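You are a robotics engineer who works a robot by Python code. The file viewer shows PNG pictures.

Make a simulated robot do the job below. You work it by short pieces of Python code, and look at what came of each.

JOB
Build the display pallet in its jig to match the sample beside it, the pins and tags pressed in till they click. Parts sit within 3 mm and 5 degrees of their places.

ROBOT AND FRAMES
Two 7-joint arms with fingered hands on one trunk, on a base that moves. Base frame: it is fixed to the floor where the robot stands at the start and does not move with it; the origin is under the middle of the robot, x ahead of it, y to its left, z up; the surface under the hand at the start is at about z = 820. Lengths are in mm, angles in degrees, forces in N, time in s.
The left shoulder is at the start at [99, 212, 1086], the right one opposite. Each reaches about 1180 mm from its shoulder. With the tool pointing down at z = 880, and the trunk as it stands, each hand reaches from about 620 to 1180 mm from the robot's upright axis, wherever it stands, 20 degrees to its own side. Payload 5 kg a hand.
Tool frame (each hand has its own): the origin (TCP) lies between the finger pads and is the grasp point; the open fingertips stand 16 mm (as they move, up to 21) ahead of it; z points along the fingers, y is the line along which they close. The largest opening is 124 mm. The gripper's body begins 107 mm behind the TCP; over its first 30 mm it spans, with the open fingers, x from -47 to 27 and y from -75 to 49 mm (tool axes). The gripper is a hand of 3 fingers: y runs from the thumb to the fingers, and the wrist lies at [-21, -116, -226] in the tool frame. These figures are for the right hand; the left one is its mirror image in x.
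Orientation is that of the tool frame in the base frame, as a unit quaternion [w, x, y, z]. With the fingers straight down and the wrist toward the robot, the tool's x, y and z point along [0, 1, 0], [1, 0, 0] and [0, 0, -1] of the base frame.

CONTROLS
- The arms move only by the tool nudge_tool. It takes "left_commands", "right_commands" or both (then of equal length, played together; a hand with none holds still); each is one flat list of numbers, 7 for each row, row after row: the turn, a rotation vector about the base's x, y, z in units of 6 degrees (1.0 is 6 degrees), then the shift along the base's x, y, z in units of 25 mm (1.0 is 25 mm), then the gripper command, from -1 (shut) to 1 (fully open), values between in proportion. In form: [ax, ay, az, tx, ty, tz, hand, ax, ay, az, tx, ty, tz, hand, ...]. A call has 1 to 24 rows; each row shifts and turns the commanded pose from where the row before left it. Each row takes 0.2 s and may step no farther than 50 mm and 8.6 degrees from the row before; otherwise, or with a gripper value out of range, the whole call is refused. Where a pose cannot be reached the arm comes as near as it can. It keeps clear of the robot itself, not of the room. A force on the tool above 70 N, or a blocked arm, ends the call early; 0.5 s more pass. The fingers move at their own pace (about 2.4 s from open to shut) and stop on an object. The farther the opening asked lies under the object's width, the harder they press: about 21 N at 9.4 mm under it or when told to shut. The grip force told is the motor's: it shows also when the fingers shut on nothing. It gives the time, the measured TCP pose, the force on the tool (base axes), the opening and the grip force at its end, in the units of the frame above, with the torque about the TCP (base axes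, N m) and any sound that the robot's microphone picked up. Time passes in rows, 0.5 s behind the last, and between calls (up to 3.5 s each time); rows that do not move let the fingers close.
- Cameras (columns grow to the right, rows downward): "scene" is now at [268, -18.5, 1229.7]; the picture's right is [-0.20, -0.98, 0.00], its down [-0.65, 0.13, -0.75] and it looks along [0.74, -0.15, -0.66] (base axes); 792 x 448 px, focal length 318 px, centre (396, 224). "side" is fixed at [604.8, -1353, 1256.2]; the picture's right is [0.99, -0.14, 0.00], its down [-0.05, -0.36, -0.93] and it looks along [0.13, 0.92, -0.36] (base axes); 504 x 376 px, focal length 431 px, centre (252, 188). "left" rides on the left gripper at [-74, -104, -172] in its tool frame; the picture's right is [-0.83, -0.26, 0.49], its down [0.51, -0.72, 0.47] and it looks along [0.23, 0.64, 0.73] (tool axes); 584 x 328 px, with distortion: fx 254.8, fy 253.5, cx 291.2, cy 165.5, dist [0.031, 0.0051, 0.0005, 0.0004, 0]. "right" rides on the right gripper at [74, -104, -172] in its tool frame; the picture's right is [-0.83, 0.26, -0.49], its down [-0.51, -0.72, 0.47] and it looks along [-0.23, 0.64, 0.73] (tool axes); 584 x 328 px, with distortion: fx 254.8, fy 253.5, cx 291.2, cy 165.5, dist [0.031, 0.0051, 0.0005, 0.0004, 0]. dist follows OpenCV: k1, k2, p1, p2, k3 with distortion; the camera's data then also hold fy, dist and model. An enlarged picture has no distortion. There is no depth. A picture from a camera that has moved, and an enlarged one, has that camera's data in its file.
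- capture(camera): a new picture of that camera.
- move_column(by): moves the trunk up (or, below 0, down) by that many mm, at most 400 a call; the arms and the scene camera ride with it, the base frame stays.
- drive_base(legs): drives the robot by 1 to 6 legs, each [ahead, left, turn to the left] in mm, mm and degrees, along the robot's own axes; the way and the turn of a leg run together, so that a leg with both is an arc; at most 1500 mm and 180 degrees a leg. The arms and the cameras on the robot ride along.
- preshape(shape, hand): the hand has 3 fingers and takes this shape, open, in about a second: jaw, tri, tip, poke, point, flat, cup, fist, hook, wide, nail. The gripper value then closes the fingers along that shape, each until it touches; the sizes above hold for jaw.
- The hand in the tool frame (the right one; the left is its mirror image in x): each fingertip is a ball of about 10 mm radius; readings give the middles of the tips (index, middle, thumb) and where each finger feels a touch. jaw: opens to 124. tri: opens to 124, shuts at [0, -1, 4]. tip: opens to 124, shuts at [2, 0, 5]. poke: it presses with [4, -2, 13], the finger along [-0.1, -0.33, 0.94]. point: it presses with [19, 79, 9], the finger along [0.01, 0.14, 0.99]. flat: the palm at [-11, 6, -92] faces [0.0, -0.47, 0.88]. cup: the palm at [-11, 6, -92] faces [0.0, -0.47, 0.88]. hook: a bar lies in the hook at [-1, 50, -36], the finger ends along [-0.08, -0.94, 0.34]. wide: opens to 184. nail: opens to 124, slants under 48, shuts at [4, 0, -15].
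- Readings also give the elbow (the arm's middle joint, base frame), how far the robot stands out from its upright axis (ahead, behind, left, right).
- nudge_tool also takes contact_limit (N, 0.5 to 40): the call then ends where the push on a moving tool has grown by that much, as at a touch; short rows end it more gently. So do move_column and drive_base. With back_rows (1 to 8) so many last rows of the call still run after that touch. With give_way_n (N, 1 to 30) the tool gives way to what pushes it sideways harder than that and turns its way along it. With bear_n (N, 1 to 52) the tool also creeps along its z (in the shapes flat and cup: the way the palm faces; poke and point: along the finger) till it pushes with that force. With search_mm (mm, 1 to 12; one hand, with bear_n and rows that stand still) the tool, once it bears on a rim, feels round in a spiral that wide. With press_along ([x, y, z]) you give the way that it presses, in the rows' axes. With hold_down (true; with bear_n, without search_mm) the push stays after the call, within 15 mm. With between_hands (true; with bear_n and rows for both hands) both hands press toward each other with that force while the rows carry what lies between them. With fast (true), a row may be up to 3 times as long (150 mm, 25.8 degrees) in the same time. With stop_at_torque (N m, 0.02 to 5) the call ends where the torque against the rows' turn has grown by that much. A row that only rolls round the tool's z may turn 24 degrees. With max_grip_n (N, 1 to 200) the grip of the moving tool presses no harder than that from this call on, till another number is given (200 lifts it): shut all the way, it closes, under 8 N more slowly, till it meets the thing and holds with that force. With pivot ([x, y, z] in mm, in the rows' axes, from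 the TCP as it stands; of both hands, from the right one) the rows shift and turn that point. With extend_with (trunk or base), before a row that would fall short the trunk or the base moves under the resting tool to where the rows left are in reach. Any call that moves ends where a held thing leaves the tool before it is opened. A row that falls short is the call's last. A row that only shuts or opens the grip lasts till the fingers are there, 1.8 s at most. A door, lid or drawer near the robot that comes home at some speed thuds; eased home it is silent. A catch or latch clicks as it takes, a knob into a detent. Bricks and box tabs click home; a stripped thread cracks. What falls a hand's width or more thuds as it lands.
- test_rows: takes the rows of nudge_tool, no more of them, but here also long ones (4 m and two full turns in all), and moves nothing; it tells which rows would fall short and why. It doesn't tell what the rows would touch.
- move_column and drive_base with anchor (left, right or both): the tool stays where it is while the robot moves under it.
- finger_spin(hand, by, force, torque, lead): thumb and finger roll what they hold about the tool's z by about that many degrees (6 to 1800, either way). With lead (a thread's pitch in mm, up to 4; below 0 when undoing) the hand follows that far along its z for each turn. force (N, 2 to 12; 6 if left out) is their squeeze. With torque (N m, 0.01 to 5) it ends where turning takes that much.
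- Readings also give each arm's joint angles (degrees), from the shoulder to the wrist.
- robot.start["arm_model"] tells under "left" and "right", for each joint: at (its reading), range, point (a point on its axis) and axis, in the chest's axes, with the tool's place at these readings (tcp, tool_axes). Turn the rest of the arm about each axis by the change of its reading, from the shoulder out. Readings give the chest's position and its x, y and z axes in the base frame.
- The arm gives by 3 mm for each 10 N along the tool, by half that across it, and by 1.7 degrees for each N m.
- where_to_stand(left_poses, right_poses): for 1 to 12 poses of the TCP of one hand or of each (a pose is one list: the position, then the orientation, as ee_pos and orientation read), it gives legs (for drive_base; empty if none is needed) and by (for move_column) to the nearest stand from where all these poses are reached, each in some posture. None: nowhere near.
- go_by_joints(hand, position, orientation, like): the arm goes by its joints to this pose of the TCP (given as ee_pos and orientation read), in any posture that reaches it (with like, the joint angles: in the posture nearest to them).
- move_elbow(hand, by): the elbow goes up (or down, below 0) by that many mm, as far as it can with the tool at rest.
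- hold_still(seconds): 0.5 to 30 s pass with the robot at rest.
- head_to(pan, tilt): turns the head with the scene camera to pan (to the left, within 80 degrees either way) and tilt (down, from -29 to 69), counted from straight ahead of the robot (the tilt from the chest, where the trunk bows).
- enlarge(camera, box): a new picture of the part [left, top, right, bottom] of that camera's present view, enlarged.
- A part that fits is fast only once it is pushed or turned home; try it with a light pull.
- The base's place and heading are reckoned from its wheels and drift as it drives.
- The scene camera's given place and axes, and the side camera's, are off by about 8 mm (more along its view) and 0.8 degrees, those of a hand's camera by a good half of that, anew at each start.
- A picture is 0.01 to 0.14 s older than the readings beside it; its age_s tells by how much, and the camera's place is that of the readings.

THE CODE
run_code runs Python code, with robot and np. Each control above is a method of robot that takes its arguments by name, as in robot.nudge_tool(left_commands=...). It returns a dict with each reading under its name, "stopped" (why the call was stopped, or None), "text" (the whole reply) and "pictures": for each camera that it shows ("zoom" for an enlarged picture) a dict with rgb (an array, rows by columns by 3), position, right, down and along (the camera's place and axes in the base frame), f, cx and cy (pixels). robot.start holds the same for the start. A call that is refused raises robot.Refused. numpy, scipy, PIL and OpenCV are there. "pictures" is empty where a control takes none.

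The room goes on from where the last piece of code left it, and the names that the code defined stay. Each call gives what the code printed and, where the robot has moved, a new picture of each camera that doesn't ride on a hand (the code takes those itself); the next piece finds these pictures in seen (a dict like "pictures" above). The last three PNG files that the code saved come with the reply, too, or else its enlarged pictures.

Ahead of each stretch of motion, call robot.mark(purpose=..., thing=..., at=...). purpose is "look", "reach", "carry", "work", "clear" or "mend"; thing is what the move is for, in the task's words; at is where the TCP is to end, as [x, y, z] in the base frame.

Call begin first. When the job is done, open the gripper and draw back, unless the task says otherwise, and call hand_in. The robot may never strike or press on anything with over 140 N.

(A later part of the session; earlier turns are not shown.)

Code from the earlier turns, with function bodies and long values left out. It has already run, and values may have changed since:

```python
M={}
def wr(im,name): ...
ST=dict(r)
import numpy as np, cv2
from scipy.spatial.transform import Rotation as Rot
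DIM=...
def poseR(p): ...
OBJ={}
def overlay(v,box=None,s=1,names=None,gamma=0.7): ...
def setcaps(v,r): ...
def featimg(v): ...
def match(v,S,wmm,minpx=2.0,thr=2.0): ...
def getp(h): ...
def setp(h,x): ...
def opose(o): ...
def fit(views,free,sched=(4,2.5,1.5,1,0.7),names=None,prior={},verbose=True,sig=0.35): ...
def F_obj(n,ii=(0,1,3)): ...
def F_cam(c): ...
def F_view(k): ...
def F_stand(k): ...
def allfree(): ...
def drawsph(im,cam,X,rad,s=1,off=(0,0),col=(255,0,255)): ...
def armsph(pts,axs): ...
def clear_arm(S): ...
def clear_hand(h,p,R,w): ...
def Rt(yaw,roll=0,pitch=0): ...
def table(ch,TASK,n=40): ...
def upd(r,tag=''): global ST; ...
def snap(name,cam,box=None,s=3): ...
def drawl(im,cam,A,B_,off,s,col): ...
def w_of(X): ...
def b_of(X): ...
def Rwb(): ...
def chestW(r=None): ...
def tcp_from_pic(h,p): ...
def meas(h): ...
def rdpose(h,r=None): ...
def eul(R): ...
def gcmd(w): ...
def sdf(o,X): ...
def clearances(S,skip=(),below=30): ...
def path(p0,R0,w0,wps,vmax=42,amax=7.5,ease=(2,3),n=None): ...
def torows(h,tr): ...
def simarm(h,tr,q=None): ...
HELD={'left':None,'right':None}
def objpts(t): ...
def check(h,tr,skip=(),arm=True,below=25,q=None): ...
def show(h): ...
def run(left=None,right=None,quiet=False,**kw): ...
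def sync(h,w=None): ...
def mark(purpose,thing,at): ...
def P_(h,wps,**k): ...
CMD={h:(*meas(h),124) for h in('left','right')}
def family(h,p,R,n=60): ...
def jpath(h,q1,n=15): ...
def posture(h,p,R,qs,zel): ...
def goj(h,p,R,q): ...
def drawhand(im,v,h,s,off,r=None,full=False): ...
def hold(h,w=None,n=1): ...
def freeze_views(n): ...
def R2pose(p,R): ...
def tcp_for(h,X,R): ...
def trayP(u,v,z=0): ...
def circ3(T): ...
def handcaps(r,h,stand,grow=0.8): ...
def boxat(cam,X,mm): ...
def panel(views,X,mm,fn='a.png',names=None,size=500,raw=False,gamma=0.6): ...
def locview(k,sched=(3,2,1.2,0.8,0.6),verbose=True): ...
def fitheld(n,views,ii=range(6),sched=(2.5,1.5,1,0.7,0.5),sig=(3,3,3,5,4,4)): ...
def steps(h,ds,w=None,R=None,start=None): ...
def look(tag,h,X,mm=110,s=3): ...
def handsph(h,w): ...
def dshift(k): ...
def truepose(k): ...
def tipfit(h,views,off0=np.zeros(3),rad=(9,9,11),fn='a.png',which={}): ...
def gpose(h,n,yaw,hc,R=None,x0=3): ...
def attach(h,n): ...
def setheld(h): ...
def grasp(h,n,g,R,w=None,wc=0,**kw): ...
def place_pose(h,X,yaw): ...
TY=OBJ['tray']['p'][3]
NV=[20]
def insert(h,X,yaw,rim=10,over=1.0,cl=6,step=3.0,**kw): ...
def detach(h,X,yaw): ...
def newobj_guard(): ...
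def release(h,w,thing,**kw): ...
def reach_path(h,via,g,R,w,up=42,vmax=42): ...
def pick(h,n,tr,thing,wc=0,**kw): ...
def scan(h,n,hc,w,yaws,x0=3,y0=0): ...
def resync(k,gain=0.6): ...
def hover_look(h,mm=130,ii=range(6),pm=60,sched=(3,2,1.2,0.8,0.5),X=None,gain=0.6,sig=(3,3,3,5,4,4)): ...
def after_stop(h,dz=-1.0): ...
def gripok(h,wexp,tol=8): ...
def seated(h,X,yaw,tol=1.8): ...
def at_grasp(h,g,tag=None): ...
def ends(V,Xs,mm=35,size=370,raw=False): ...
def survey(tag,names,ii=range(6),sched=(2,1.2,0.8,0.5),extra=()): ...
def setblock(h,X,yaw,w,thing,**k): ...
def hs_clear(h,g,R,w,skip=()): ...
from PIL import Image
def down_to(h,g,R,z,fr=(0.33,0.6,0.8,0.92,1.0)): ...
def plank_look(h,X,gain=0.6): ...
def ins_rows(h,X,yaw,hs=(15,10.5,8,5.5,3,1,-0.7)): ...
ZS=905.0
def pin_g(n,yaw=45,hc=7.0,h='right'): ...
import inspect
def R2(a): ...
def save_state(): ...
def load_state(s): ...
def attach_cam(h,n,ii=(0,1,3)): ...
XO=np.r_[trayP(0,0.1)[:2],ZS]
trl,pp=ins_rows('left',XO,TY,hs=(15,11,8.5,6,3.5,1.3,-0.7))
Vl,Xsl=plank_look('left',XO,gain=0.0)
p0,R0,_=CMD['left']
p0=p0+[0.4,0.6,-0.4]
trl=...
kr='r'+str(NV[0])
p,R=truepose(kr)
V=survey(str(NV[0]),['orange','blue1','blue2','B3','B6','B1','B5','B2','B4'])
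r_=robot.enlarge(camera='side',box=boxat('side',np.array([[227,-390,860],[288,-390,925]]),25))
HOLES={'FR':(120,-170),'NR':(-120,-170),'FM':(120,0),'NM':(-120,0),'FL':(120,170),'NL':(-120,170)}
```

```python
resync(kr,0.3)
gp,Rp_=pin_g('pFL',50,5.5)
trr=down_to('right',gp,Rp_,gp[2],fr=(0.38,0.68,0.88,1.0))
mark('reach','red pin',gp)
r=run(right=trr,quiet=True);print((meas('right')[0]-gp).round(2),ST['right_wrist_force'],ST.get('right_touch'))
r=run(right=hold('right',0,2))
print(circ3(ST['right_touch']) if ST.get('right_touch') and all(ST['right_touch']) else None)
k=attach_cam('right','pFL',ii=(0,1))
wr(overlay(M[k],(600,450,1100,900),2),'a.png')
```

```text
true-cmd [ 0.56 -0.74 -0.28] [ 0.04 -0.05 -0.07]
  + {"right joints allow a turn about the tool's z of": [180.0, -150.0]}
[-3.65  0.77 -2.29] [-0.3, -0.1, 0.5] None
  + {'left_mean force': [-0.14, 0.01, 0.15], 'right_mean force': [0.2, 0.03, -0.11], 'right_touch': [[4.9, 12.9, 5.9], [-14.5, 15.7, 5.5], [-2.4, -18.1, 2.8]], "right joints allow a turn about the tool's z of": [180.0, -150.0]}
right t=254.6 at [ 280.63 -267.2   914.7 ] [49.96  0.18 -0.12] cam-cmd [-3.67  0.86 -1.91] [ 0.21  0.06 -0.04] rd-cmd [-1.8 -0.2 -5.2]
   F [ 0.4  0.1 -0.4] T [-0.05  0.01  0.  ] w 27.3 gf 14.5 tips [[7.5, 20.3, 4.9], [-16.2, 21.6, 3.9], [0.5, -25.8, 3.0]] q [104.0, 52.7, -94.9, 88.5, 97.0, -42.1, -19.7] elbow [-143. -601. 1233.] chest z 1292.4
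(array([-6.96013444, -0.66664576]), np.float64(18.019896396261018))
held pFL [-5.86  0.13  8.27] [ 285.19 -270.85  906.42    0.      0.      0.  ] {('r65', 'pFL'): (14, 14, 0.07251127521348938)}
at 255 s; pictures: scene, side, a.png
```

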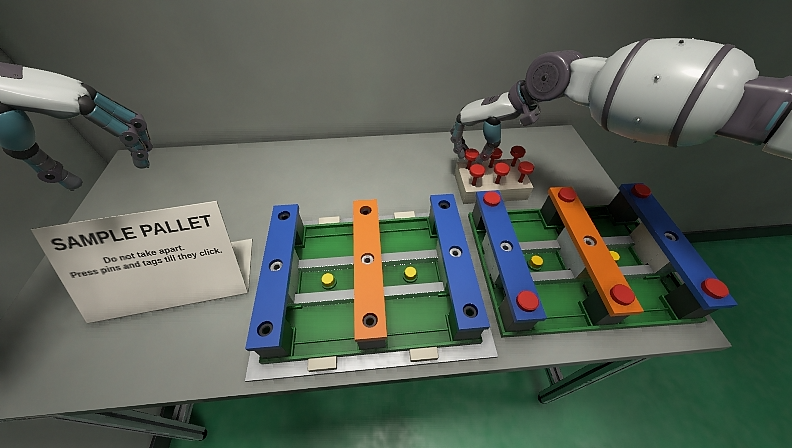

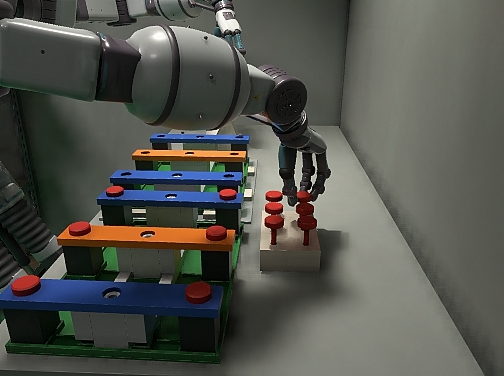

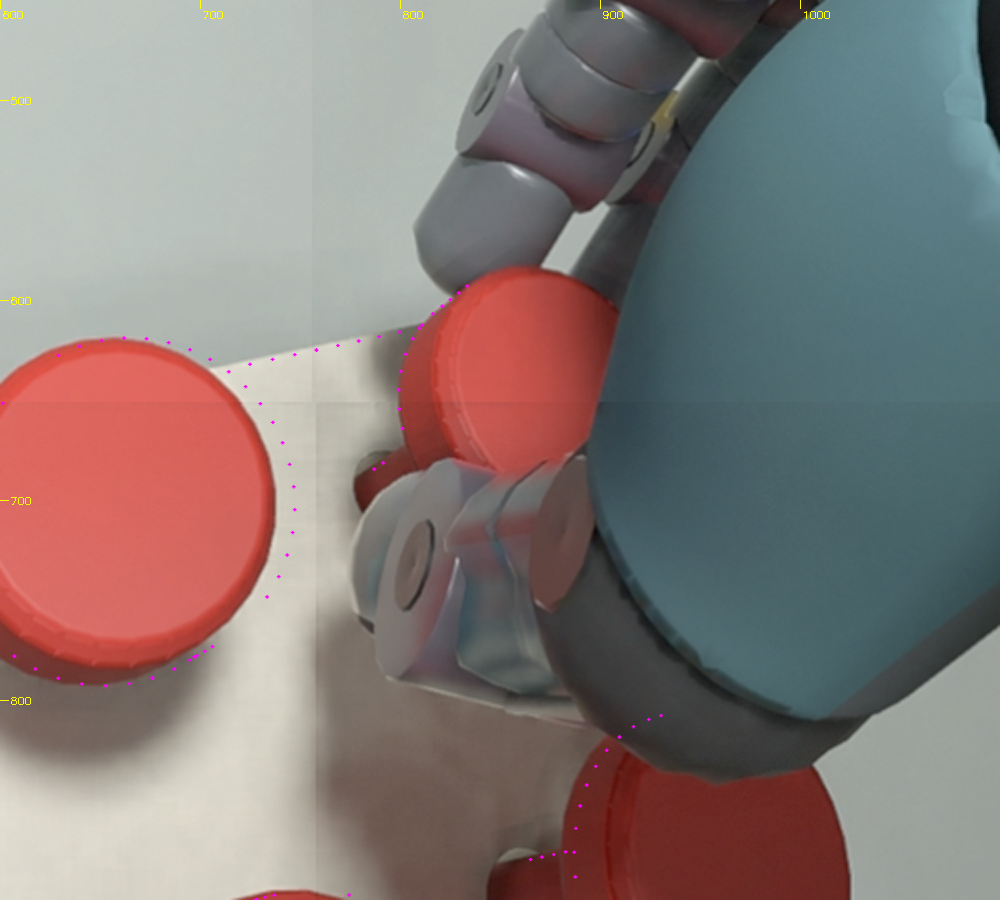

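```python
locview(k);p,R=truepose(k);print('true-cmd',(p-CMD['right'][0]).round(2),np.round(eul(R),2))
DIM['shl']=83.0
ZP=ZS+13.2
HELD['right']['p']=np.array([-6.0,-0.3,p[2]-906.4]);HELD['right']['R']=CMD['right'][1].T.copy();print(HELD['right']['p'])
def holeX(n):
    b={'FR':'B4','NR':'B5','FM':'B6','NM':'B3','FL':'B2','NL':'B1'}[n];o=OBJ[b]['p']
    return np.r_[(o[:3]+poseR(o)@[0,0,72])[:2],ZP]
for n in HOLES: print(n,holeX(n).round(2),(holeX(n)-trayP(*HOLES[n]))[:2].round(2))
XH=holeX('FR');pp,Rp=place_pose('right',XH,0);print(pp.round(1))
p0,R0,_=CMD['right']
lift=steps('right',[(0,0,6),(0,0,11),(0,0,16),(0,0,22)])
trr=lift+path(*lift[-1],[(p0+[-8,4,100],R0,0),(p0+[-60,35,122],R0,0),(pp+[10,-6,108],Rp,0),(pp+[0,0,96],Rp,0)],ease=(0,2.5))
print(np.array([t[0] for t in trr]).round(0).tolist());check('right',trr)
```

```text
r65 [-0.   -0.06 -0.24  1.82 -0.03  0.24] world shift [ 1.6  -0.5   0.73] {'tray': (81, 0.17), 'blue2': (29, 0.2), 'pNL': (48, 0.12), 'pFM': (30, 0.28), 'holder': (58, 0.13), 'sP1': (29, 0.28)}
true-cmd [-2.12  0.38 -1.22] [50.16  0.07 -0.03]
[-6.         -0.3         9.00037039]
FR [ 122.19 -171.1   918.2 ] [ 0.32 -0.13]
NR [-117.78 -171.75  918.2 ] [ 0.35 -0.05]
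FM [121.34  -1.53 918.2 ] [-0.   -0.56]
NM [-119.09   -1.51  918.2 ] [-0.44  0.19]
FL [121.43 168.95 918.2 ] [ 0.61 -0.09]
NL [-118.48  168.8   918.2 ] [0.7 0.5]
[ 117.8 -167.   927.2]
[[284.0, -268.0, 923.0], [284.0, -268.0, 934.0], [284.0, -268.0, 950.0], [284.0, -268.0, 972.0], [280.0, -266.0, 1007.0], [258.0, -254.0, 1030.0], [229.0, -236.0, 1038.0], [198.0, -217.0, 1038.0], [168.0, -198.0, 1038.0], [137.0, -179.0, 1036.0], [121.0, -169.0, 1029.0], [118.0, -167.0, 1023.0]]
right 12 rows; hand {'pNL': 14.3, 'pFM': 17.4, 'pNM': 23.3} end width 27
  held {'holder': -21.8, 'table': 8.6, 'blue2': 17.9, 'pFM': 22.9}
  arm {} err 0.1 q [114.  60. -97. 120.  79. -49.  14.] elbow [-187. -636. 1288.]
  other arm 420
  test: every row is in reach
at 255 s; pictures: scene, side
```

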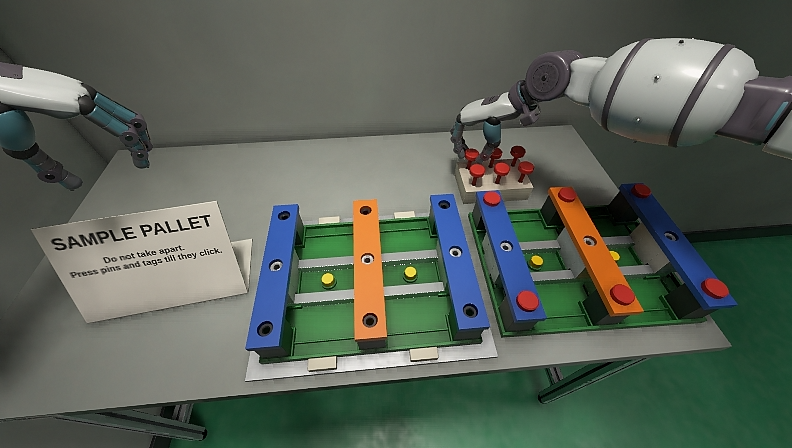

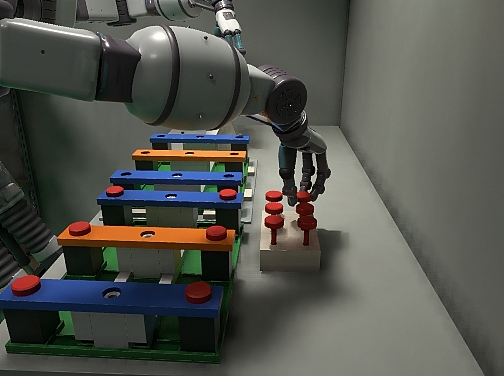

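```python
mark('carry','red pin',pp)
r=run(right=trr)
setheld('right');NV[0]+=1;V=look(str(NV[0]),'right',OBJ['pFL']['p'][:3]-[0,0,40],130);locview(V[0]);locview(V[1],verbose=False)
p,R=truepose(V[0]);print('true-cmd',(p-CMD['right'][0]).round(2))
OBJ['pFL']['p']=R2pose(p+R@HELD['right']['p'],R@HELD['right']['R'])
panel(V,OBJ['pFL']['p'][:3]-[0,0,45],80)
```

```text
+ {'right_touch': [[5.1, 12.2, 4.6], [-13.9, 14.6, 5.0], [-2.0, -17.7, 2.7]], "right joints allow a turn about the tool's z of": [140.0, -190.0]}
right t=257.5 at [ 115.4  -165.93 1021.  ] [49.86  0.2  -0.19] cam-cmd [-2.39  1.08 -2.2 ] [ 0.27  0.03 -0.13] rd-cmd [-1.7 -1.2 -4.5]
   F [ 0.5 -0.4 -0.6] T [ 0.05 -0.   -0.01] w 26.2 gf 15.1 tips [[9.2, 18.7, 4.3], [-16.2, 21.6, 3.9], [0.0, -26.1, 3.0]] q [114.8, 60.0, -97.9, 120.8, 78.9, -47.8, 14.8] elbow [-189. -637. 1288.] chest z 1292.6
r66 [-0.06 -0.01 -0.03  1.63  1.45 -0.19] world shift [ 1.08 -1.89  0.24] {'tray': (424, 0.19), 'B2': (35, 0.24), 'B6': (28, 0.45), 'G1': (31, 0.73), 'G3': (43, 0.27), 'blue1': (140, 0.09), 'orange': (161, 0.1), 'blue2': (127, 0.19), 'rail1': (56, 0.16), 'rail2': (58, 0.22), 'tag2': (52, 0.13), 'pNL': (36, 0.11), 'holder': (81, 0.08)}
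true-cmd [-1.36 -1.   -2.04]
at 258 s; pictures: scene, side, a.png
```

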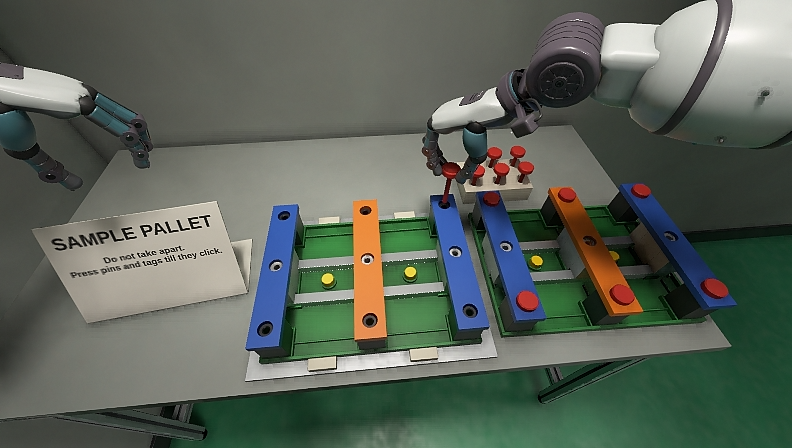

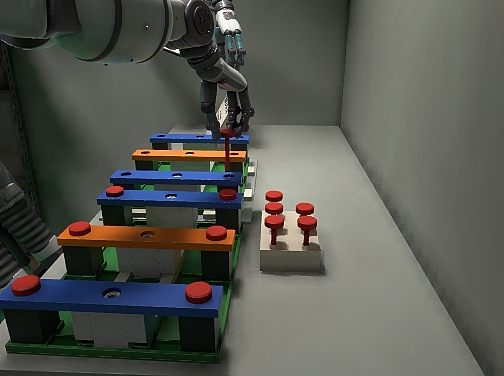

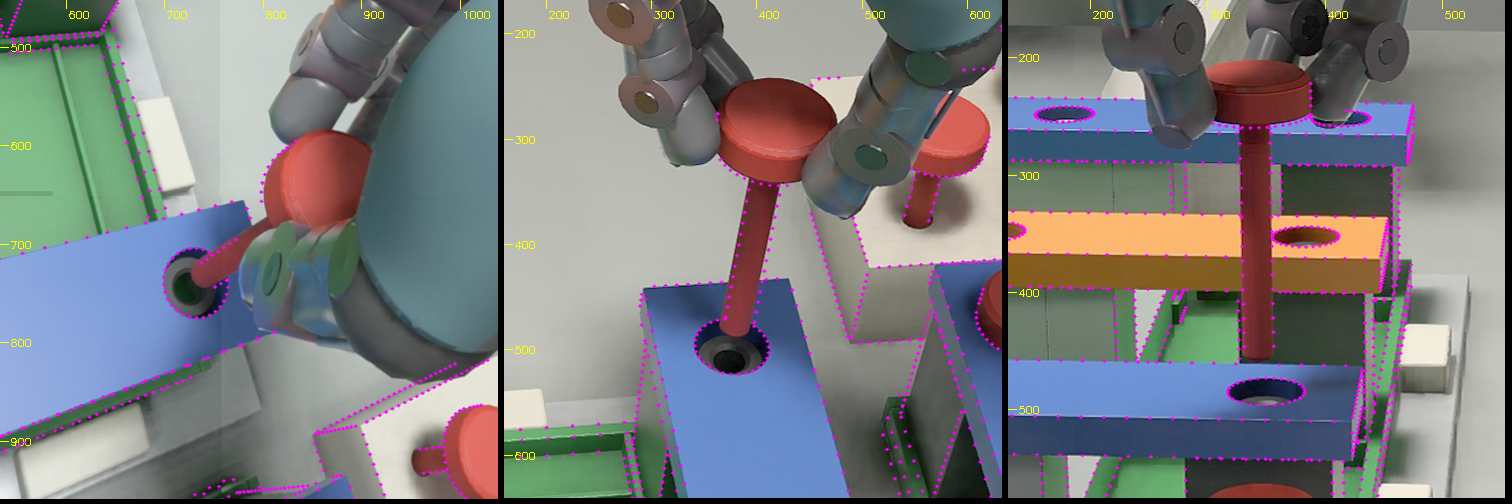

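```python
def pin_fit(V,h='right',sched=(4,3,2,1.2,0.8,0.5)):
    n=HELD[h]['n'];p,R=truepose(V[0]);o=OBJ[n];o['p']=R2pose(p+R@HELD[h]['p'],R@HELD[h]['R'])
    fitheld(n,V,(0,1,2,4,5),sched,(3,3,2,5,4,4))
    HELD[h].update(p=R.T@(o['p'][:3]-p),R=R.T@poseR(o['p']))
    for k in V: M[k].setdefault('objs',{})[n]=dict(t=o['t'],p=o['p'].copy(),skip=True)
    tip=o['p'][:3]+poseR(o['p'])@[0,0,-DIM['shl']]
    print('in hand',HELD[h]['p'].round(2),'axis in tool',(HELD[h]['R'][:,2]).round(3),'head',o['p'][:3].round(2),'tip',tip.round(2));return tip
tip=pin_fit(V);print('hole',XH.round(2))
panel(V,OBJ['pFL']['p'][:3]-[0,0,70],45)
```

```text
obj pFL 120.88(0.15) -171.89(0.17) 1013.15(0.18) 1.19(0.20) 0.45(0.21)
{'r66': (22, 22, 0.11), 'sc66': (39, 39, 0.09), 'sd66': (49, 49, 0.05)}
in hand [-5.93 -0.12  7.99] axis in tool [-0.016 -0.009 -1.   ] head [ 120.88 -171.89 1013.15] tip [ 120.23 -170.17  930.17]
hole [ 122.19 -171.1   918.2 ]
at 258 s; pictures: a.png
```

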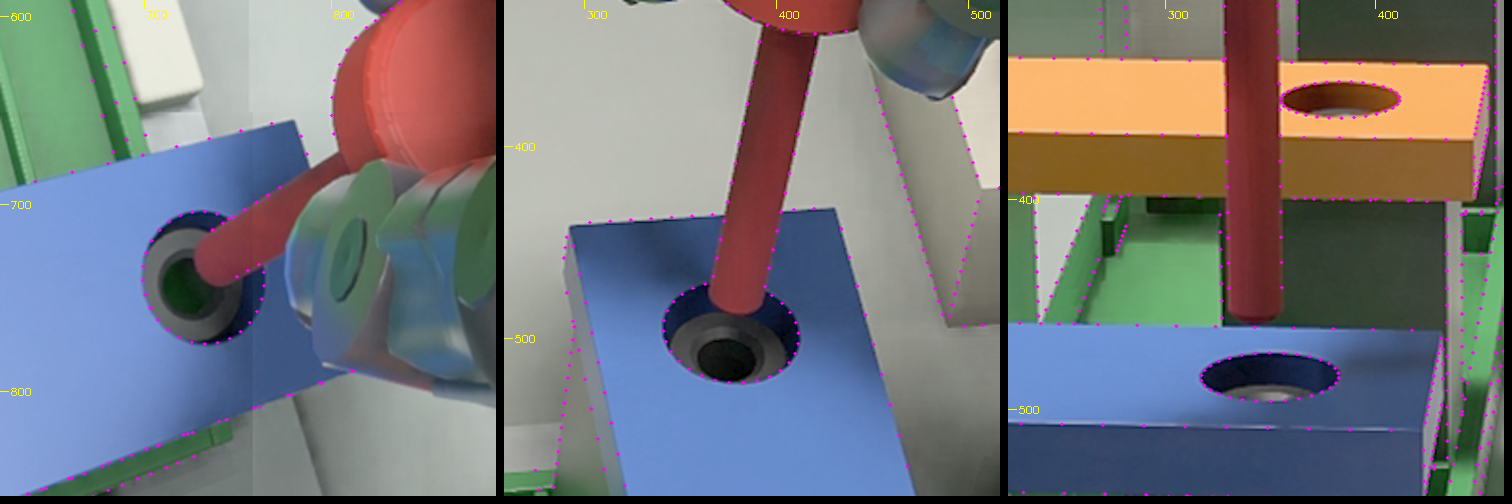

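```python
resync(V[0],0.6)
def pin_pose(h,X):
    H=HELD[h];R=CMD[h][1];a=(R@H['R'])[:,2];ax=np.cross(a,[0,0,1.]);R=Rot.from_rotvec(ax/ max(np.linalg.norm(ax),1e-9)*np.arcsin(np.linalg.norm(ax))).as_matrix()@R
    return X-R@H['p'],R
def pin_in(X,h='right',end=6.0,cl=6):
    pp,Rp=pin_pose(h,X);z0=CMD[h][0][2]-pp[2]
    hs=[min(z0-6,88),81,76,71,66]+list(np.linspace(56,16,5))+[11.5,8.5,end]
    r=run(**{h:[(pp+[0,0,d],Rp,0) for d in hs]},contact_limit=cl)
    print('head over seat: cam %.1f rd %.1f'%(meas(h)[0][2]-pp[2],rdpose(h)[0][2]+2.1-pp[2]));return r,pp
mark('carry','red pin',pin_pose('right',XH)[0])
r,pp=pin_in(XH)
if r['stopped']: after_stop('right',0)
setheld('right');NV[0]+=1;V=look(str(NV[0]),'right',XH+[0,0,15],90);locview(V[0]);locview(V[1],verbose=False)
print('true-cmd',(truepose(V[0])[0]-CMD['right'][0]).round(2))
tip=pin_fit(V);panel(V,XH+[0,0,12],50)
```

```text
true-cmd [-1.36 -1.   -2.04] [ 0.21  0.05 -0.13]
  + {'right_touch': [[4.5, 13.0, 5.1], [-13.9, 16.2, 4.8], [-2.2, -18.9, 3.1]], "right joints allow a turn about the tool's z of": [140.0, -190.0], 'stopped in row 9 (right hand)': "the force on the tool changed by as much as was asked; the commanded pose now lies on the row's line, as far along as the tool got"}
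STOPPED stopped in row 9 (right hand): the force on the tool changed by as much as was asked; the commanded pose now lies on the row's line, as far along as the tool got
right t=260.7 at [ 116.03 -165.83  966.31] [49.99 -0.85  0.39] cam-cmd [-1.65  1.22 34.22] [ 0.13 -0.01  0.07] rd-cmd [ 0.2  0.2 31.7]
   F [ 0.4 -0.4 -1.2] T [0.04 0.02 0.  ] w 25.9 gf 21.2 tips [[9.2, 18.7, 4.3], [-16.2, 21.6, 3.9], [0.2, -24.5, 3.9]] q [109.7, 58.8, -98.8, 119.8, 72.0, -45.4, 16.6] elbow [-181. -631. 1266.] chest z 1292.5
head over seat: cam 40.2 rd 39.8
r67 [-0.06 -0.02  0.08  2.27  0.17  0.96] world shift [ 2.38 -0.57  0.36] {'tray': (391, 0.2), 'B2': (38, 0.27), 'B6': (30, 0.41), 'G3': (43, 0.2), 'blue1': (22, 0.16), 'orange': (156, 0.08), 'blue2': (98, 0.14), 'rail1': (54, 0.13), 'rail2': (55, 0.18), 'tag2': (51, 0.16), 'pNL': (38, 0.1), 'holder': (68, 0.1)}
true-cmd [0.58 0.49 0.43]
obj pFL 123.10(0.18) -170.38(0.20) 958.66(0.20) -0.57(0.49) 0.67(0.45)
{'r67': (10, 10, 0.05), 'sc67': (21, 21, 0.17), 'sd67': (31, 31, 0.13)}
in hand [-6.05  0.25  7.96] axis in tool [-0.017  0.008 -1.   ] head [ 123.1  -170.38  958.66] tip [ 122.12 -171.21  875.67]
at 261 s; pictures: scene, side, a.png
```

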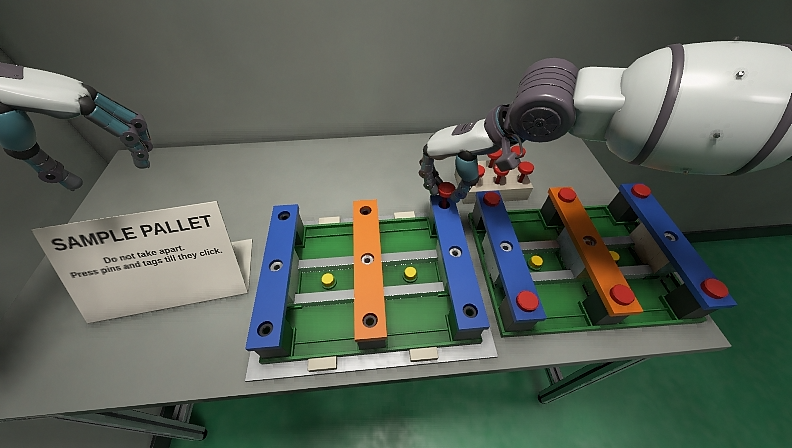

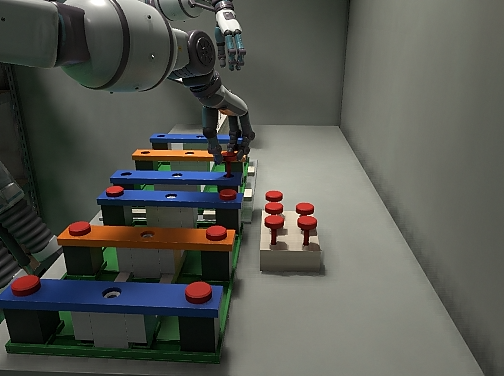

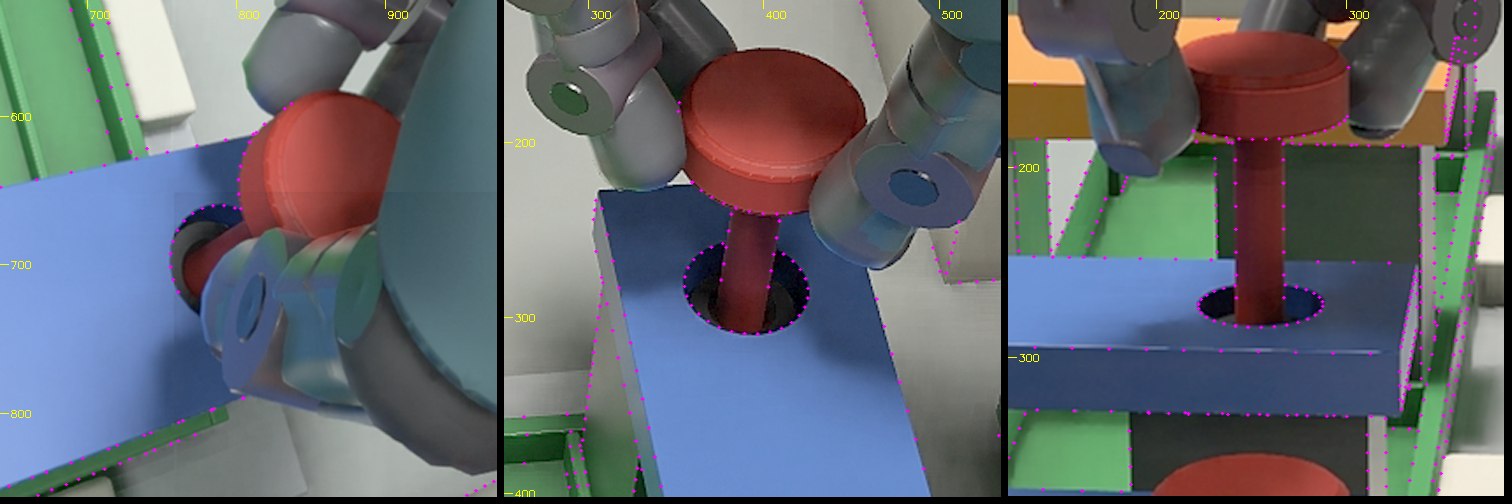

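```python
print(r['text'][:400])
resync(V[0],0.8)
p0,R0,_=CMD['right'];pp=XH-R0@HELD['right']['p'];print((p0-pp).round(2))
r=run(right=[(pp+[0,0,d],R0,0) for d in (36,32,28,24,20,16,12,9,6.5)],contact_limit=6)
print('head over seat: cam %.1f rd %.1f'%(meas('right')[0][2]-pp[2],rdpose('right')[0][2]+2.1-pp[2]))
```

```text
time: 260.7
left_ee_pos: [733.9, 120.2, 1108.6]
left_orientation: [0.0, 0.986, 0.168, -0.001]
left_wrist_force: [-0.2, 0.2, 1.1]
left_torque: [0.01, 0.01, 0.03]
left_gripper_width: 67.4
left_gripper_force: 0.1
left_shape: jaw
left_fingertips: [[-8.3, 44.1, 5.0], [16.1, 44.1, 4.7], [0.0, -44.4, 4.2]]
left_joint angles: [99.2, 83.8, -69.3, 112.0, 111.8, -66.0, -35.0]
left_elbow: [354.5, 485.6, 1277.
true-cmd [0.58 0.49 0.43] [ 0.13  0.06 -0.  ]
[ 0.79  0.61 40.37]
  + {'right_touch': [[5.4, 12.5, 5.7], [-14.2, 15.8, 5.9], [-2.1, -17.7, 2.7]], "right joints allow a turn about the tool's z of": [140.0, -190.0], 'stopped in row 2 (right hand)': "the force on the tool changed by as much as was asked; the commanded pose now lies on the row's line, as far along as the tool got"}
STOPPED stopped in row 2 (right hand): the force on the tool changed by as much as was asked; the commanded pose now lies on the row's line, as far along as the tool got
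right t=261.7 at [ 116.86 -166.27  966.68] [49.9  -0.87  0.31] cam-cmd [-0.5   1.   34.11] [ 0.07 -0.12 -0.01] rd-cmd [-1.5 -0.1 31.4]
   F [ 0.8 -0.  -1. ] T [0. 0. 0.] w 25.3 gf 19.0 tips [[9.4, 18.7, 5.1], [-16.2, 21.6, 3.9], [-0.1, -24.9, 3.1]] q [109.4, 58.9, -98.6, 119.8, 72.0, -45.4, 16.5] elbow [-183. -632. 1265.] chest z 1292.5
head over seat: cam 40.6 rd 40.0
at 262 s; pictures: scene, side
```

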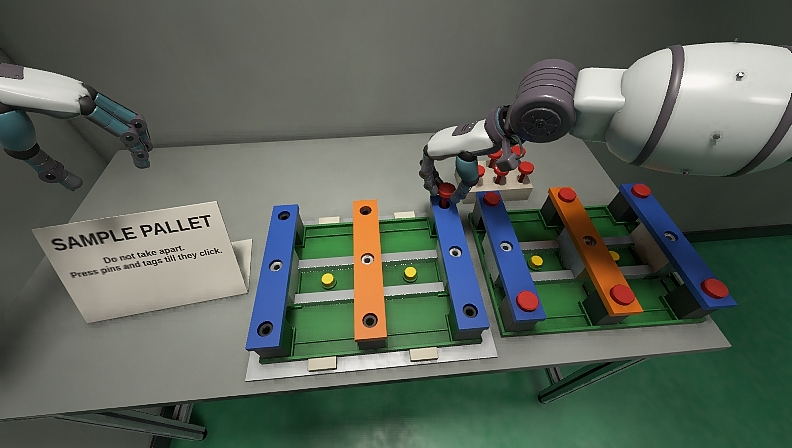

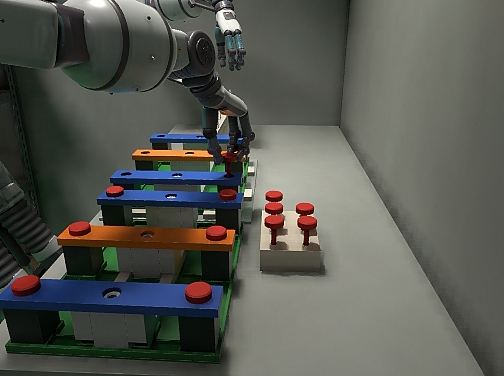

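```python
after_stop('right',0);p0,R0,_=CMD['right'];print((p0-pp).round(2))
mark('work','red pin',pp+[0,0,7])
r=run(right=[(pp+[0,0,d],R0,0) for d in np.arange(38,6,-2.2)],contact_limit=18)
print('head over seat: cam %.1f rd %.1f'%(meas('right')[0][2]-pp[2],rdpose('right')[0][2]+2.1-pp[2]))
if r['stopped']: after_stop('right',0)
setheld('right');NV[0]+=1;V=look(str(NV[0]),'right',XH+[0,0,15],90);locview(V[0]);locview(V[1],verbose=False)
print('true-cmd',(truepose(V[0])[0]-CMD['right'][0]).round(2))
tip=pin_fit(V);panel(V,XH+[0,0,22],55)
```

```text
[ 0.    0.   40.32]
  + {'right_touch': [[4.6, 13.2, 5.3], [-14.3, 15.6, 4.1], [-1.8, -18.3, 2.8]], "right joints allow a turn about the tool's z of": [140.0, -190.0]}
right t=265.0 at [ 116.59 -166.03  937.33] [49.94 -1.    0.15] cam-cmd [-0.76  1.24  4.05] [ 0.12 -0.32  0.02] rd-cmd [-0.9  2.   0.9]
   F [-0.3 -0.5  8. ] T [-0.03  0.05 -0.01] w 25.5 gf 20.8 tips [[9.4, 18.7, 5.1], [-15.8, 21.7, 4.1], [-0.1, -24.9, 3.1]] q [106.5, 58.4, -98.9, 118.9, 68.8, -43.5, 17.1] elbow [-178. -629. 1250.] chest z 1293.8
head over seat: cam 11.3 rd 10.2
r68 [-0.06 -0.14  0.03  0.84  0.05  0.67] world shift [ 1.07 -0.09 -0.09] {'tray': (342, 0.2), 'B2': (26, 0.29), 'B6': (31, 0.41), 'G3': (38, 0.19), 'orange': (153, 0.09), 'blue2': (80, 0.21), 'rail1': (49, 0.1), 'rail2': (44, 0.2), 'tag2': (47, 0.15), 'pNL': (38, 0.07), 'holder': (57, 0.12)}
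true-cmd [-0.15  1.11  3.63]
obj pFL 122.11(0.28) -170.18(0.35) 929.80(0.26) -2.42(1.38) -0.88(1.08)
{'r68': (12, 12, 0.14), 'sc68': (10, 10, 0.16), 'sd68': (19, 19, 0.08)}
in hand [-6.23  0.12  7.2 ] axis in tool [ 0.023  0.018 -1.   ] head [ 122.11 -170.18  929.8 ] tip [ 123.38 -173.68  846.89]
at 265 s; pictures: scene, side, a.png
```

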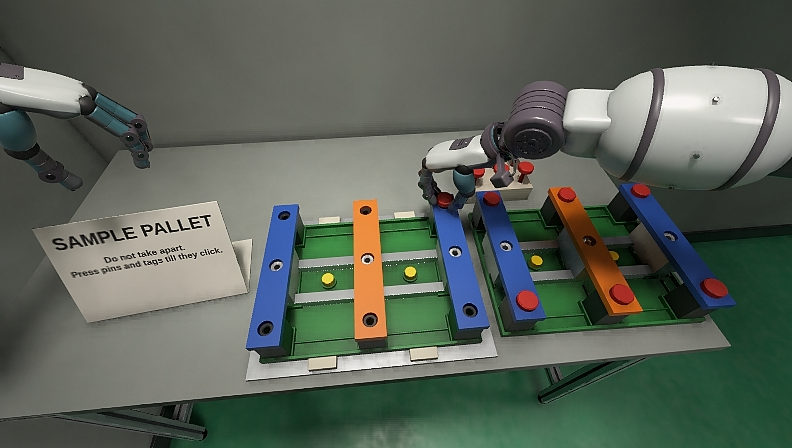

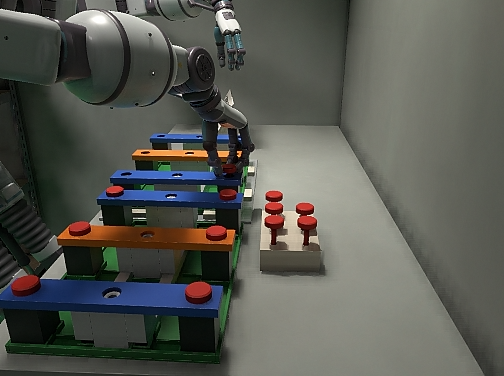

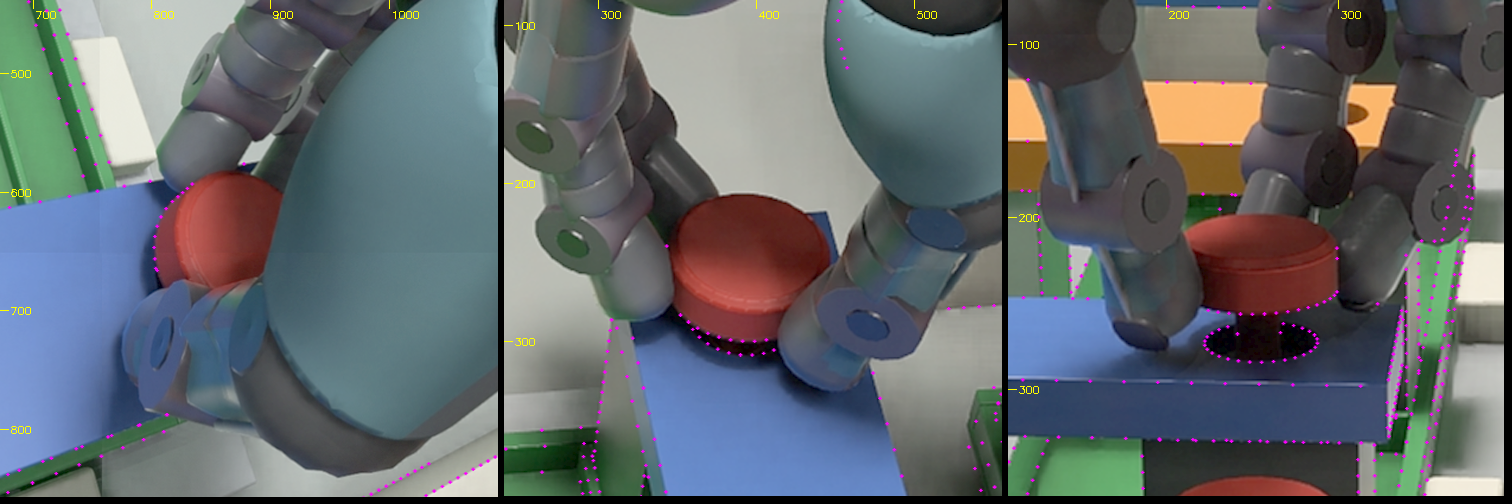

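```python
def pin_release(X,h='right',relax=3.0):
    n=HELD[h]['n'];zb=OBJ[n]['p'][2]
    detach(h,np.r_[X[:2],zb],0);p0,R0,_=CMD[h];p1=p0+[0,0,relax]
    mark('clear','red pin',p1+[0,0,27])
    Rv=Rt(eul(R0)[0]);q=np.r_[(X-Rv@[-3.5,1.5,0])[:2],zb+12+16+5]
    tr=[(p1,R0,0),(p1,R0,45),(p1+[0,0,11],R0,45),(np.r_[(p1[:2]+q[:2])/2,q[2]-3],Rv,45),(q,Rv,38),(q,Rv,0)]
    r=run(**{h:tr});return n,q,Rv
def pin_press(n,X,h='right',cl=25,zend=None):
    p0,R0,_=CMD[h];zt=ZP+12+15.3
    zs=np.arange(p0[2]-4,(zt-11 if zend is None else zend),-2.3)
    mark('work','red pin',np.r_[p0[:2],zt])
    r=run(**{h:[(np.r_[p0[:2],z],R0,0) for z in zs]},contact_limit=cl)
    if r['stopped']: after_stop(h,0)
    OBJ[n]['p'][2]=ZP
    print('heard:',r.get('heard'),'tcp z',meas(h)[0][2].round(1),(rdpose(h)[0][2]+2.1).round(1),'expected',zt);return r
n,q,Rv=pin_release(XH)
assert ST['right_gripper_width']<6 and not ST.get('right_touch')
r=pin_press(n,XH)
NV[0]+=1;V=look(str(NV[0]),'right',XH+[0,0,15],90);locview(V[0]);locview(V[1],verbose=False);print('true-cmd',(truepose(V[0])[0]-CMD['right'][0]).round(2))
fitheld(n,V,(0,1,2),(3,2,1,0.6));panel(V,XH+[0,0,12],50)
```

```text
+ {"right joints allow a turn about the tool's z of": [140.0, -190.0]}
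right t=269.6 at [ 117.64 -169.83  961.86] [49.88 -0.14  0.24] cam-cmd [-0.91  0.16 -0.94] [-0.27  0.04 -0.03] rd-cmd [-1.2 -0.8 -2.7]
   F [-0.2  0.1  0.3] T [-0.01 -0.    0.04] w 0.0 gf 20.4 tips [[9.4, 7.6, 5.1], [-15.0, 3.5, 4.3], [0.6, -6.0, 3.1]] q [108.4, 59.3, -98.3, 119.2, 72.9, -44.7, 15.3] elbow [-185. -638. 1260.] chest z 1295.0
  + {"right joints allow a turn about the tool's z of": [140.0, -190.0], 'heard': 'snap'}
right t=272.5 at [ 116.89 -168.78  945.41] [49.94 -0.01 -0.21] cam-cmd [-1.66  1.21  9.6 ] [ 0.15 -0.14  0.03] rd-cmd [-0.4 -0.3  7.9]
   F [ 0.8 -2.1 21.7] T [ 0.06  0.09 -0.04] w 0.0 gf 21.0 tips [[10.2, 7.5, 4.9], [-14.9, 3.2, 3.7], [0.1, -3.8, 2.8]] q [106.4, 59.0, -98.4, 118.4, 71.0, -43.3, 15.5] elbow [-185. -630. 1253.] chest z 1295.4
heard: snap tcp z 945.4 945.8 expected 945.5
r69 [-0.17  0.04 -0.02  1.46  0.14  0.42] world shift [ 1.41 -0.47  0.35] {'tray': (395, 0.2), 'B2': (32, 0.25), 'B6': (29, 0.39), 'G3': (41, 0.22), 'orange': (153, 0.09), 'blue2': (88, 0.26), 'rail1': (48, 0.1), 'rail2': (49, 0.16), 'tag2': (46, 0.15), 'pNL': (38, 0.11), 'holder': (75, 0.12)}
true-cmd [-0.25  0.12  9.82]
obj pFL 121.46(0.15) -170.31(0.15) 918.42(0.17)
{'r69': (20, 20, 0.11), 'sc69': (24, 24, 0.14), 'sd69': (28, 28, 0.11)}
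at 273 s; pictures: scene, side, a.png
```

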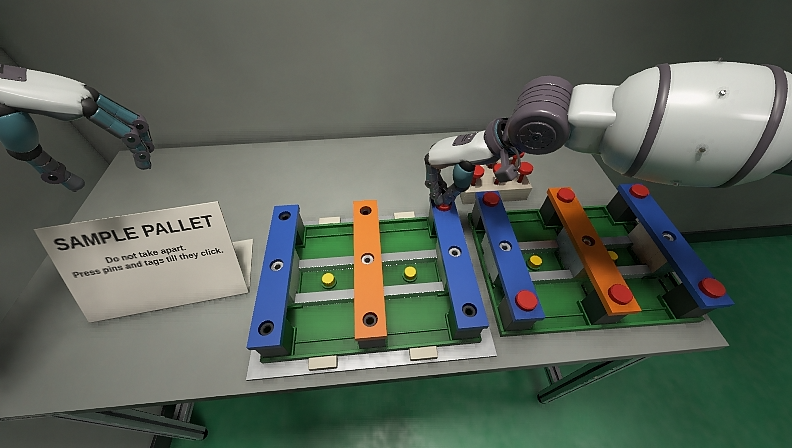

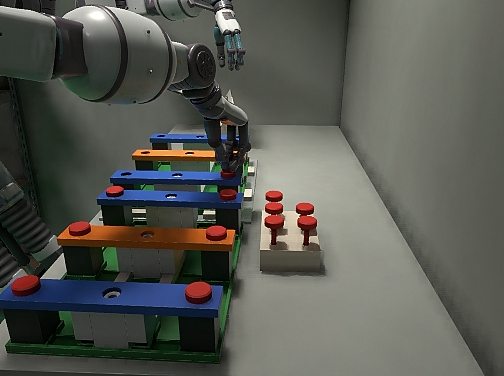

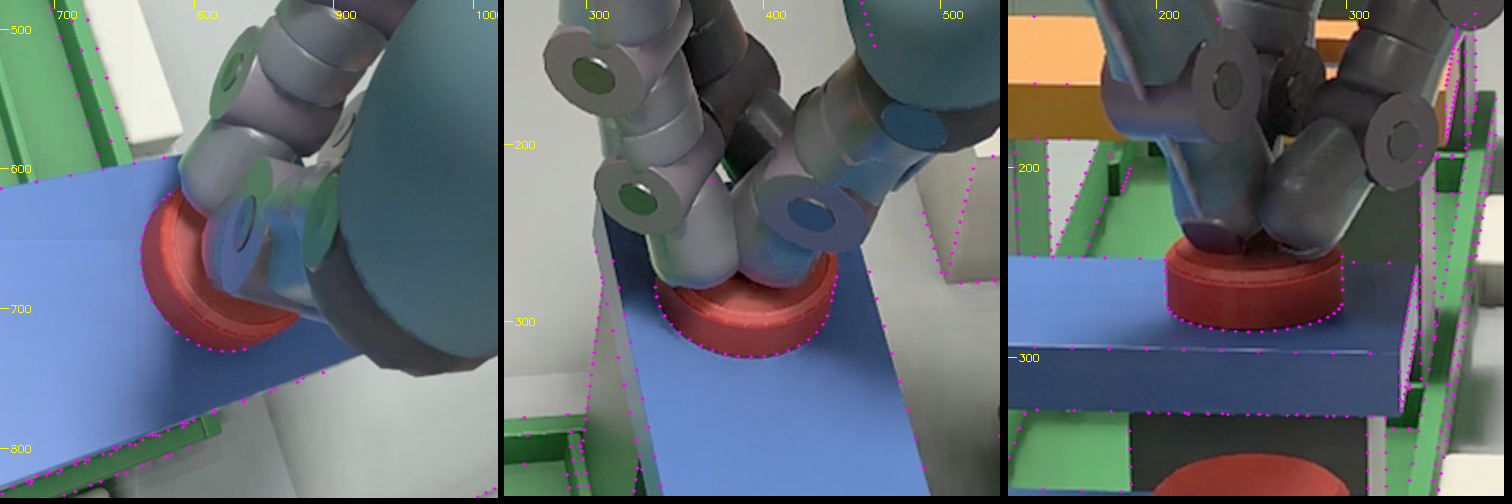

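```python
def pin_reach(n,via=(),yaw=50,h='right',go=True):
    g,R=pin_g(n,yaw,6.0);p0,R0,_=CMD[h]
    up=np.r_[p0[:2],972.];d=g[:2]-p0[:2];L=np.linalg.norm(d);e=d/L
    wps=[(up,R0,10)]+list(via)+[(np.r_[g[:2]-e*min(45,L/3),972.],R,48),(g+[0,0,31],R,48)]
    tr=P_(h,wps,ease=(2,2.5))
    check(h,tr)
    if not go: return tr
    mark('reach','red pin',g);r=run(**{h:tr},quiet=True);assert not r['stopped']
    NV[0]+=1;k='r'+str(NV[0]);snap(k,h,None,3);locview(k);resync(k,0.5);return g,R,k
tr=pin_reach('pNL',go=False);print(np.array([np.r_[t[0],t[2]] for t in tr]).round(0).tolist())
```

```text
right 7 rows; hand {'pFL': -6.7, 'blue2': 5.6, 'B4': 14.3, 'pNL': 19.7} end width 48
  arm {} err 0.1 q [107.  59. -96.  99.  93. -43. -12.] elbow [-183. -630. 1257.]
  other arm 435
  test: every row is in reach
[[119.0, -170.0, 946.0, 10.0], [121.0, -172.0, 972.0, 48.0], [149.0, -199.0, 972.0, 48.0], [178.0, -225.0, 972.0, 48.0], [206.0, -251.0, 967.0, 48.0], [220.0, -264.0, 953.0, 48.0], [224.0, -268.0, 948.0, 48.0]]
at 273 s; pictures: scene, side
```

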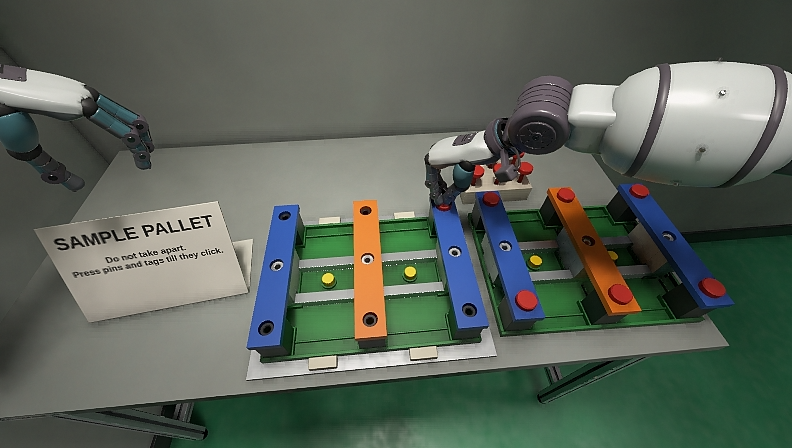

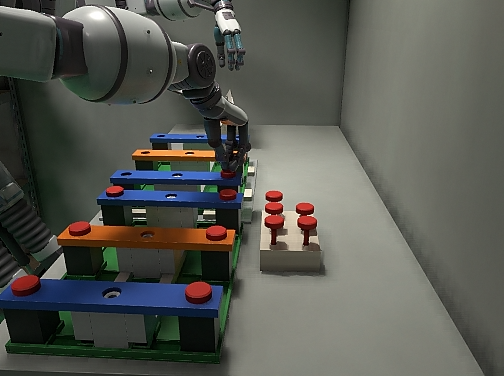

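```python
def pin_reach(n,via=(),yaw=50,h='right',go=True):
    g,R=pin_g(n,yaw,6.0);p0,R0,_=CMD[h]
    up=np.r_[p0[:2],972.];d=g[:2]-p0[:2];L=np.linalg.norm(d);e=d/L
    wps=[(up,R0,0)]+list(via)+[(np.r_[g[:2]-e*min(45,L/3),972.],R,48),(g+[0,0,31],R,48)]
    tr=P_(h,wps,ease=(2,2.5))
    check(h,tr)
    if not go: return tr
    mark('reach','red pin',g);r=run(**{h:tr},quiet=True);assert not r['stopped']
    NV[0]+=1;k='r'+str(NV[0]);snap(k,h,None,3);locview(k);resync(k,0.5);return g,R,k
def pin_grip(n,g,R,h='right'):
    assert ST['right_gripper_width']>44
    tr=down_to(h,g,R,g[2],fr=(0.38,0.68,0.88,1.0))
    r=run(**{h:tr+[(g,R,0)]});assert not r['stopped']
    t=ST.get(h+'_touch');print(t,ST[h+'_gripper_force'])
    if not(t and all(t)) or ST[h+'_gripper_force']<12:
        r=run(**{h:hold(h,0,1)});t=ST.get(h+'_touch')
    assert t and all(t) and 22<ST[h+'_gripper_width']<34
    c,rad=circ3(t);freeze_views(n);o=OBJ[n];o['on']=False;o['held']=True
    HELD[h]=dict(n=n,p=np.array([-5.5,0,g[2]-906.4]),R=R.T.copy())
    NV[0]+=1;k='r'+str(NV[0]);snap(k,h,None,3);locview(k);p,Rr_=truepose(k)
    HELD[h]['p'][2]=p[2]-906.4;HELD[h]['p'][:2]=0.5*c+0.5*(Rr_.T@(o['p'][:3]-p))[:2]
    print('circle',c.round(1),round(rad,1),'true-cmd',(p-g).round(2),'held',HELD[h]['p'].round(1));return k
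def pin_carry_path(hn,via=(),yaw=None,h='right'):
    X=holeX(hn);p0,R0,_=CMD[h];Rp=R0 if yaw is None else Rt(yaw)
    pp=X-Rp@HELD[h]['p'];d=pp[:2]-p0[:2];L=np.linalg.norm(d);e=np.r_[d/L,0]
    lift=steps(h,[(0,0,7),(0,0,13),(0,0,19),(0,0,25)])
    wps=[(p0+e*8+[0,0,103],R0,0),(np.r_[(p0+e*60)[:2],1043],R0,0)]+list(via)+[(np.r_[(pp-e*35)[:2],1043],Rp,0),(pp+[0,0,97],Rp,0)]
    tr=lift+path(*lift[-1],wps,ease=(0,2.5));check(h,tr);return tr,X,pp
def pin_carry(tr,X,pp,h='right'):
    mark('carry','red pin',pp);r=run(**{h:tr});assert not r['stopped']
    n=HELD[h]['n'];setheld(h);NV[0]+=1;V=look(str(NV[0]),h,OBJ[n]['p'][:3]-[0,0,45],130);locview(V[0]);locview(V[1],verbose=False)
    resync(V[0],0.6);tip=pin_fit(V);print('tip - hole',(tip-X).round(2));panel(V,OBJ[n]['p'][:3]-[0,0,50],75);return V
g,R,k=pin_reach('pNL')
k=pin_grip('pNL',g,R)
tr,XH,pp=pin_carry_path('FM');print(np.array([t[0] for t in tr]).round(0).tolist())
```

```text
right 7 rows; hand {'pFL': -6.7, 'blue2': 5.6, 'B4': 14.1, 'pNL': 19.7} end width 48
  arm {} err 0.1 q [107.  59. -96.  99.  93. -43. -12.] elbow [-183. -630. 1257.]
  other arm 434
  test: every row is in reach
  + {"right joints allow a turn about the tool's z of": [170.0, -160.0]}
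r70 [-0.01  0.03  0.16  1.13  0.25  1.19] world shift [ 1.6  -0.19 -0.43] {'tray': (142, 0.27), 'B4': (30, 0.11), 'B6': (30, 0.21), 'orange': (25, 0.15), 'blue2': (49, 0.11), 'rail1': (32, 0.11), 'pFL': (28, 0.19), 'holder': (78, 0.08), 'sP1': (32, 0.06), 'spF1': (42, 0.16)}
true-cmd [0.35 1.28 0.3 ] [-0.17  0.04 -0.08]
  + {'right_touch': [[5.4, 14.7, 5.4], [-12.7, 15.9, 5.1], [-1.0, -17.1, 3.2]], "right joints allow a turn about the tool's z of": [170.0, -160.0]}
right t=276.9 at [ 221.81 -267.91  916.95] [49.91 -0.19  0.11] cam-cmd [-2.45  0.32 -0.15] [-0.21 -0.07 -0.09] rd-cmd [-1.2  0.2 -1.5]
   F [-0.1 -0.5 -0.5] T [ 0.01  0.04 -0.01] w 27.1 gf 15.5 tips [[8.7, 21.0, 5.0], [-15.8, 23.0, 4.0], [0.2, -25.7, 2.9]] q [105.2, 58.4, -97.5, 99.1, 91.1, -40.5, -12.3] elbow [-179. -628. 1245.] chest z 1293.3
[[5.4, 14.7, 5.4], [-12.7, 15.9, 5.1], [-1.0, -17.1, 3.2]] 15.5
r71 [-0.12 -0.03  0.01  1.49  0.05  0.1 ] world shift [ 1.25 -0.51  0.64] {'tray': (142, 0.2), 'B4': (30, 0.1), 'B6': (24, 0.22), 'blue2': (45, 0.1), 'pNM': (29, 0.09), 'pFL': (28, 0.18), 'holder': (73, 0.06), 'sP1': (33, 0.1), 'spF1': (44, 0.14)}
circle [-4.7  0.2] 17.7 true-cmd [-1.37 -0.54  0.29] held [-4.7  0.8 11. ]
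right 14 rows; hand {'pNM': 17.5} end width 27
  held {'holder': -22.1, 'table': 7.4, 'orange': 18.8, 'pNM': 24.6}
  arm {} err 0.1 q [115.  40. -97. 118.  68. -52.  35.] elbow [ -71. -523. 1296.]
  other arm 257
  test: every row is in reach
[[224.0, -268.0, 924.0], [224.0, -268.0, 937.0], [224.0, -268.0, 956.0], [224.0, -268.0, 981.0], [222.0, -262.0, 1018.0], [210.0, -234.0, 1039.0], [197.0, -199.0, 1043.0], [183.0, -164.0, 1043.0], [169.0, -129.0, 1043.0], [155.0, -93.0, 1043.0], [141.0, -58.0, 1043.0], [127.0, -23.0, 1042.0], [120.0, -5.0, 1031.0], [117.0, 1.0, 1026.0]]
at 277 s; pictures: scene, side, 2111_zoom.png, 2112_zoom.png, 2113_zoom.png
```

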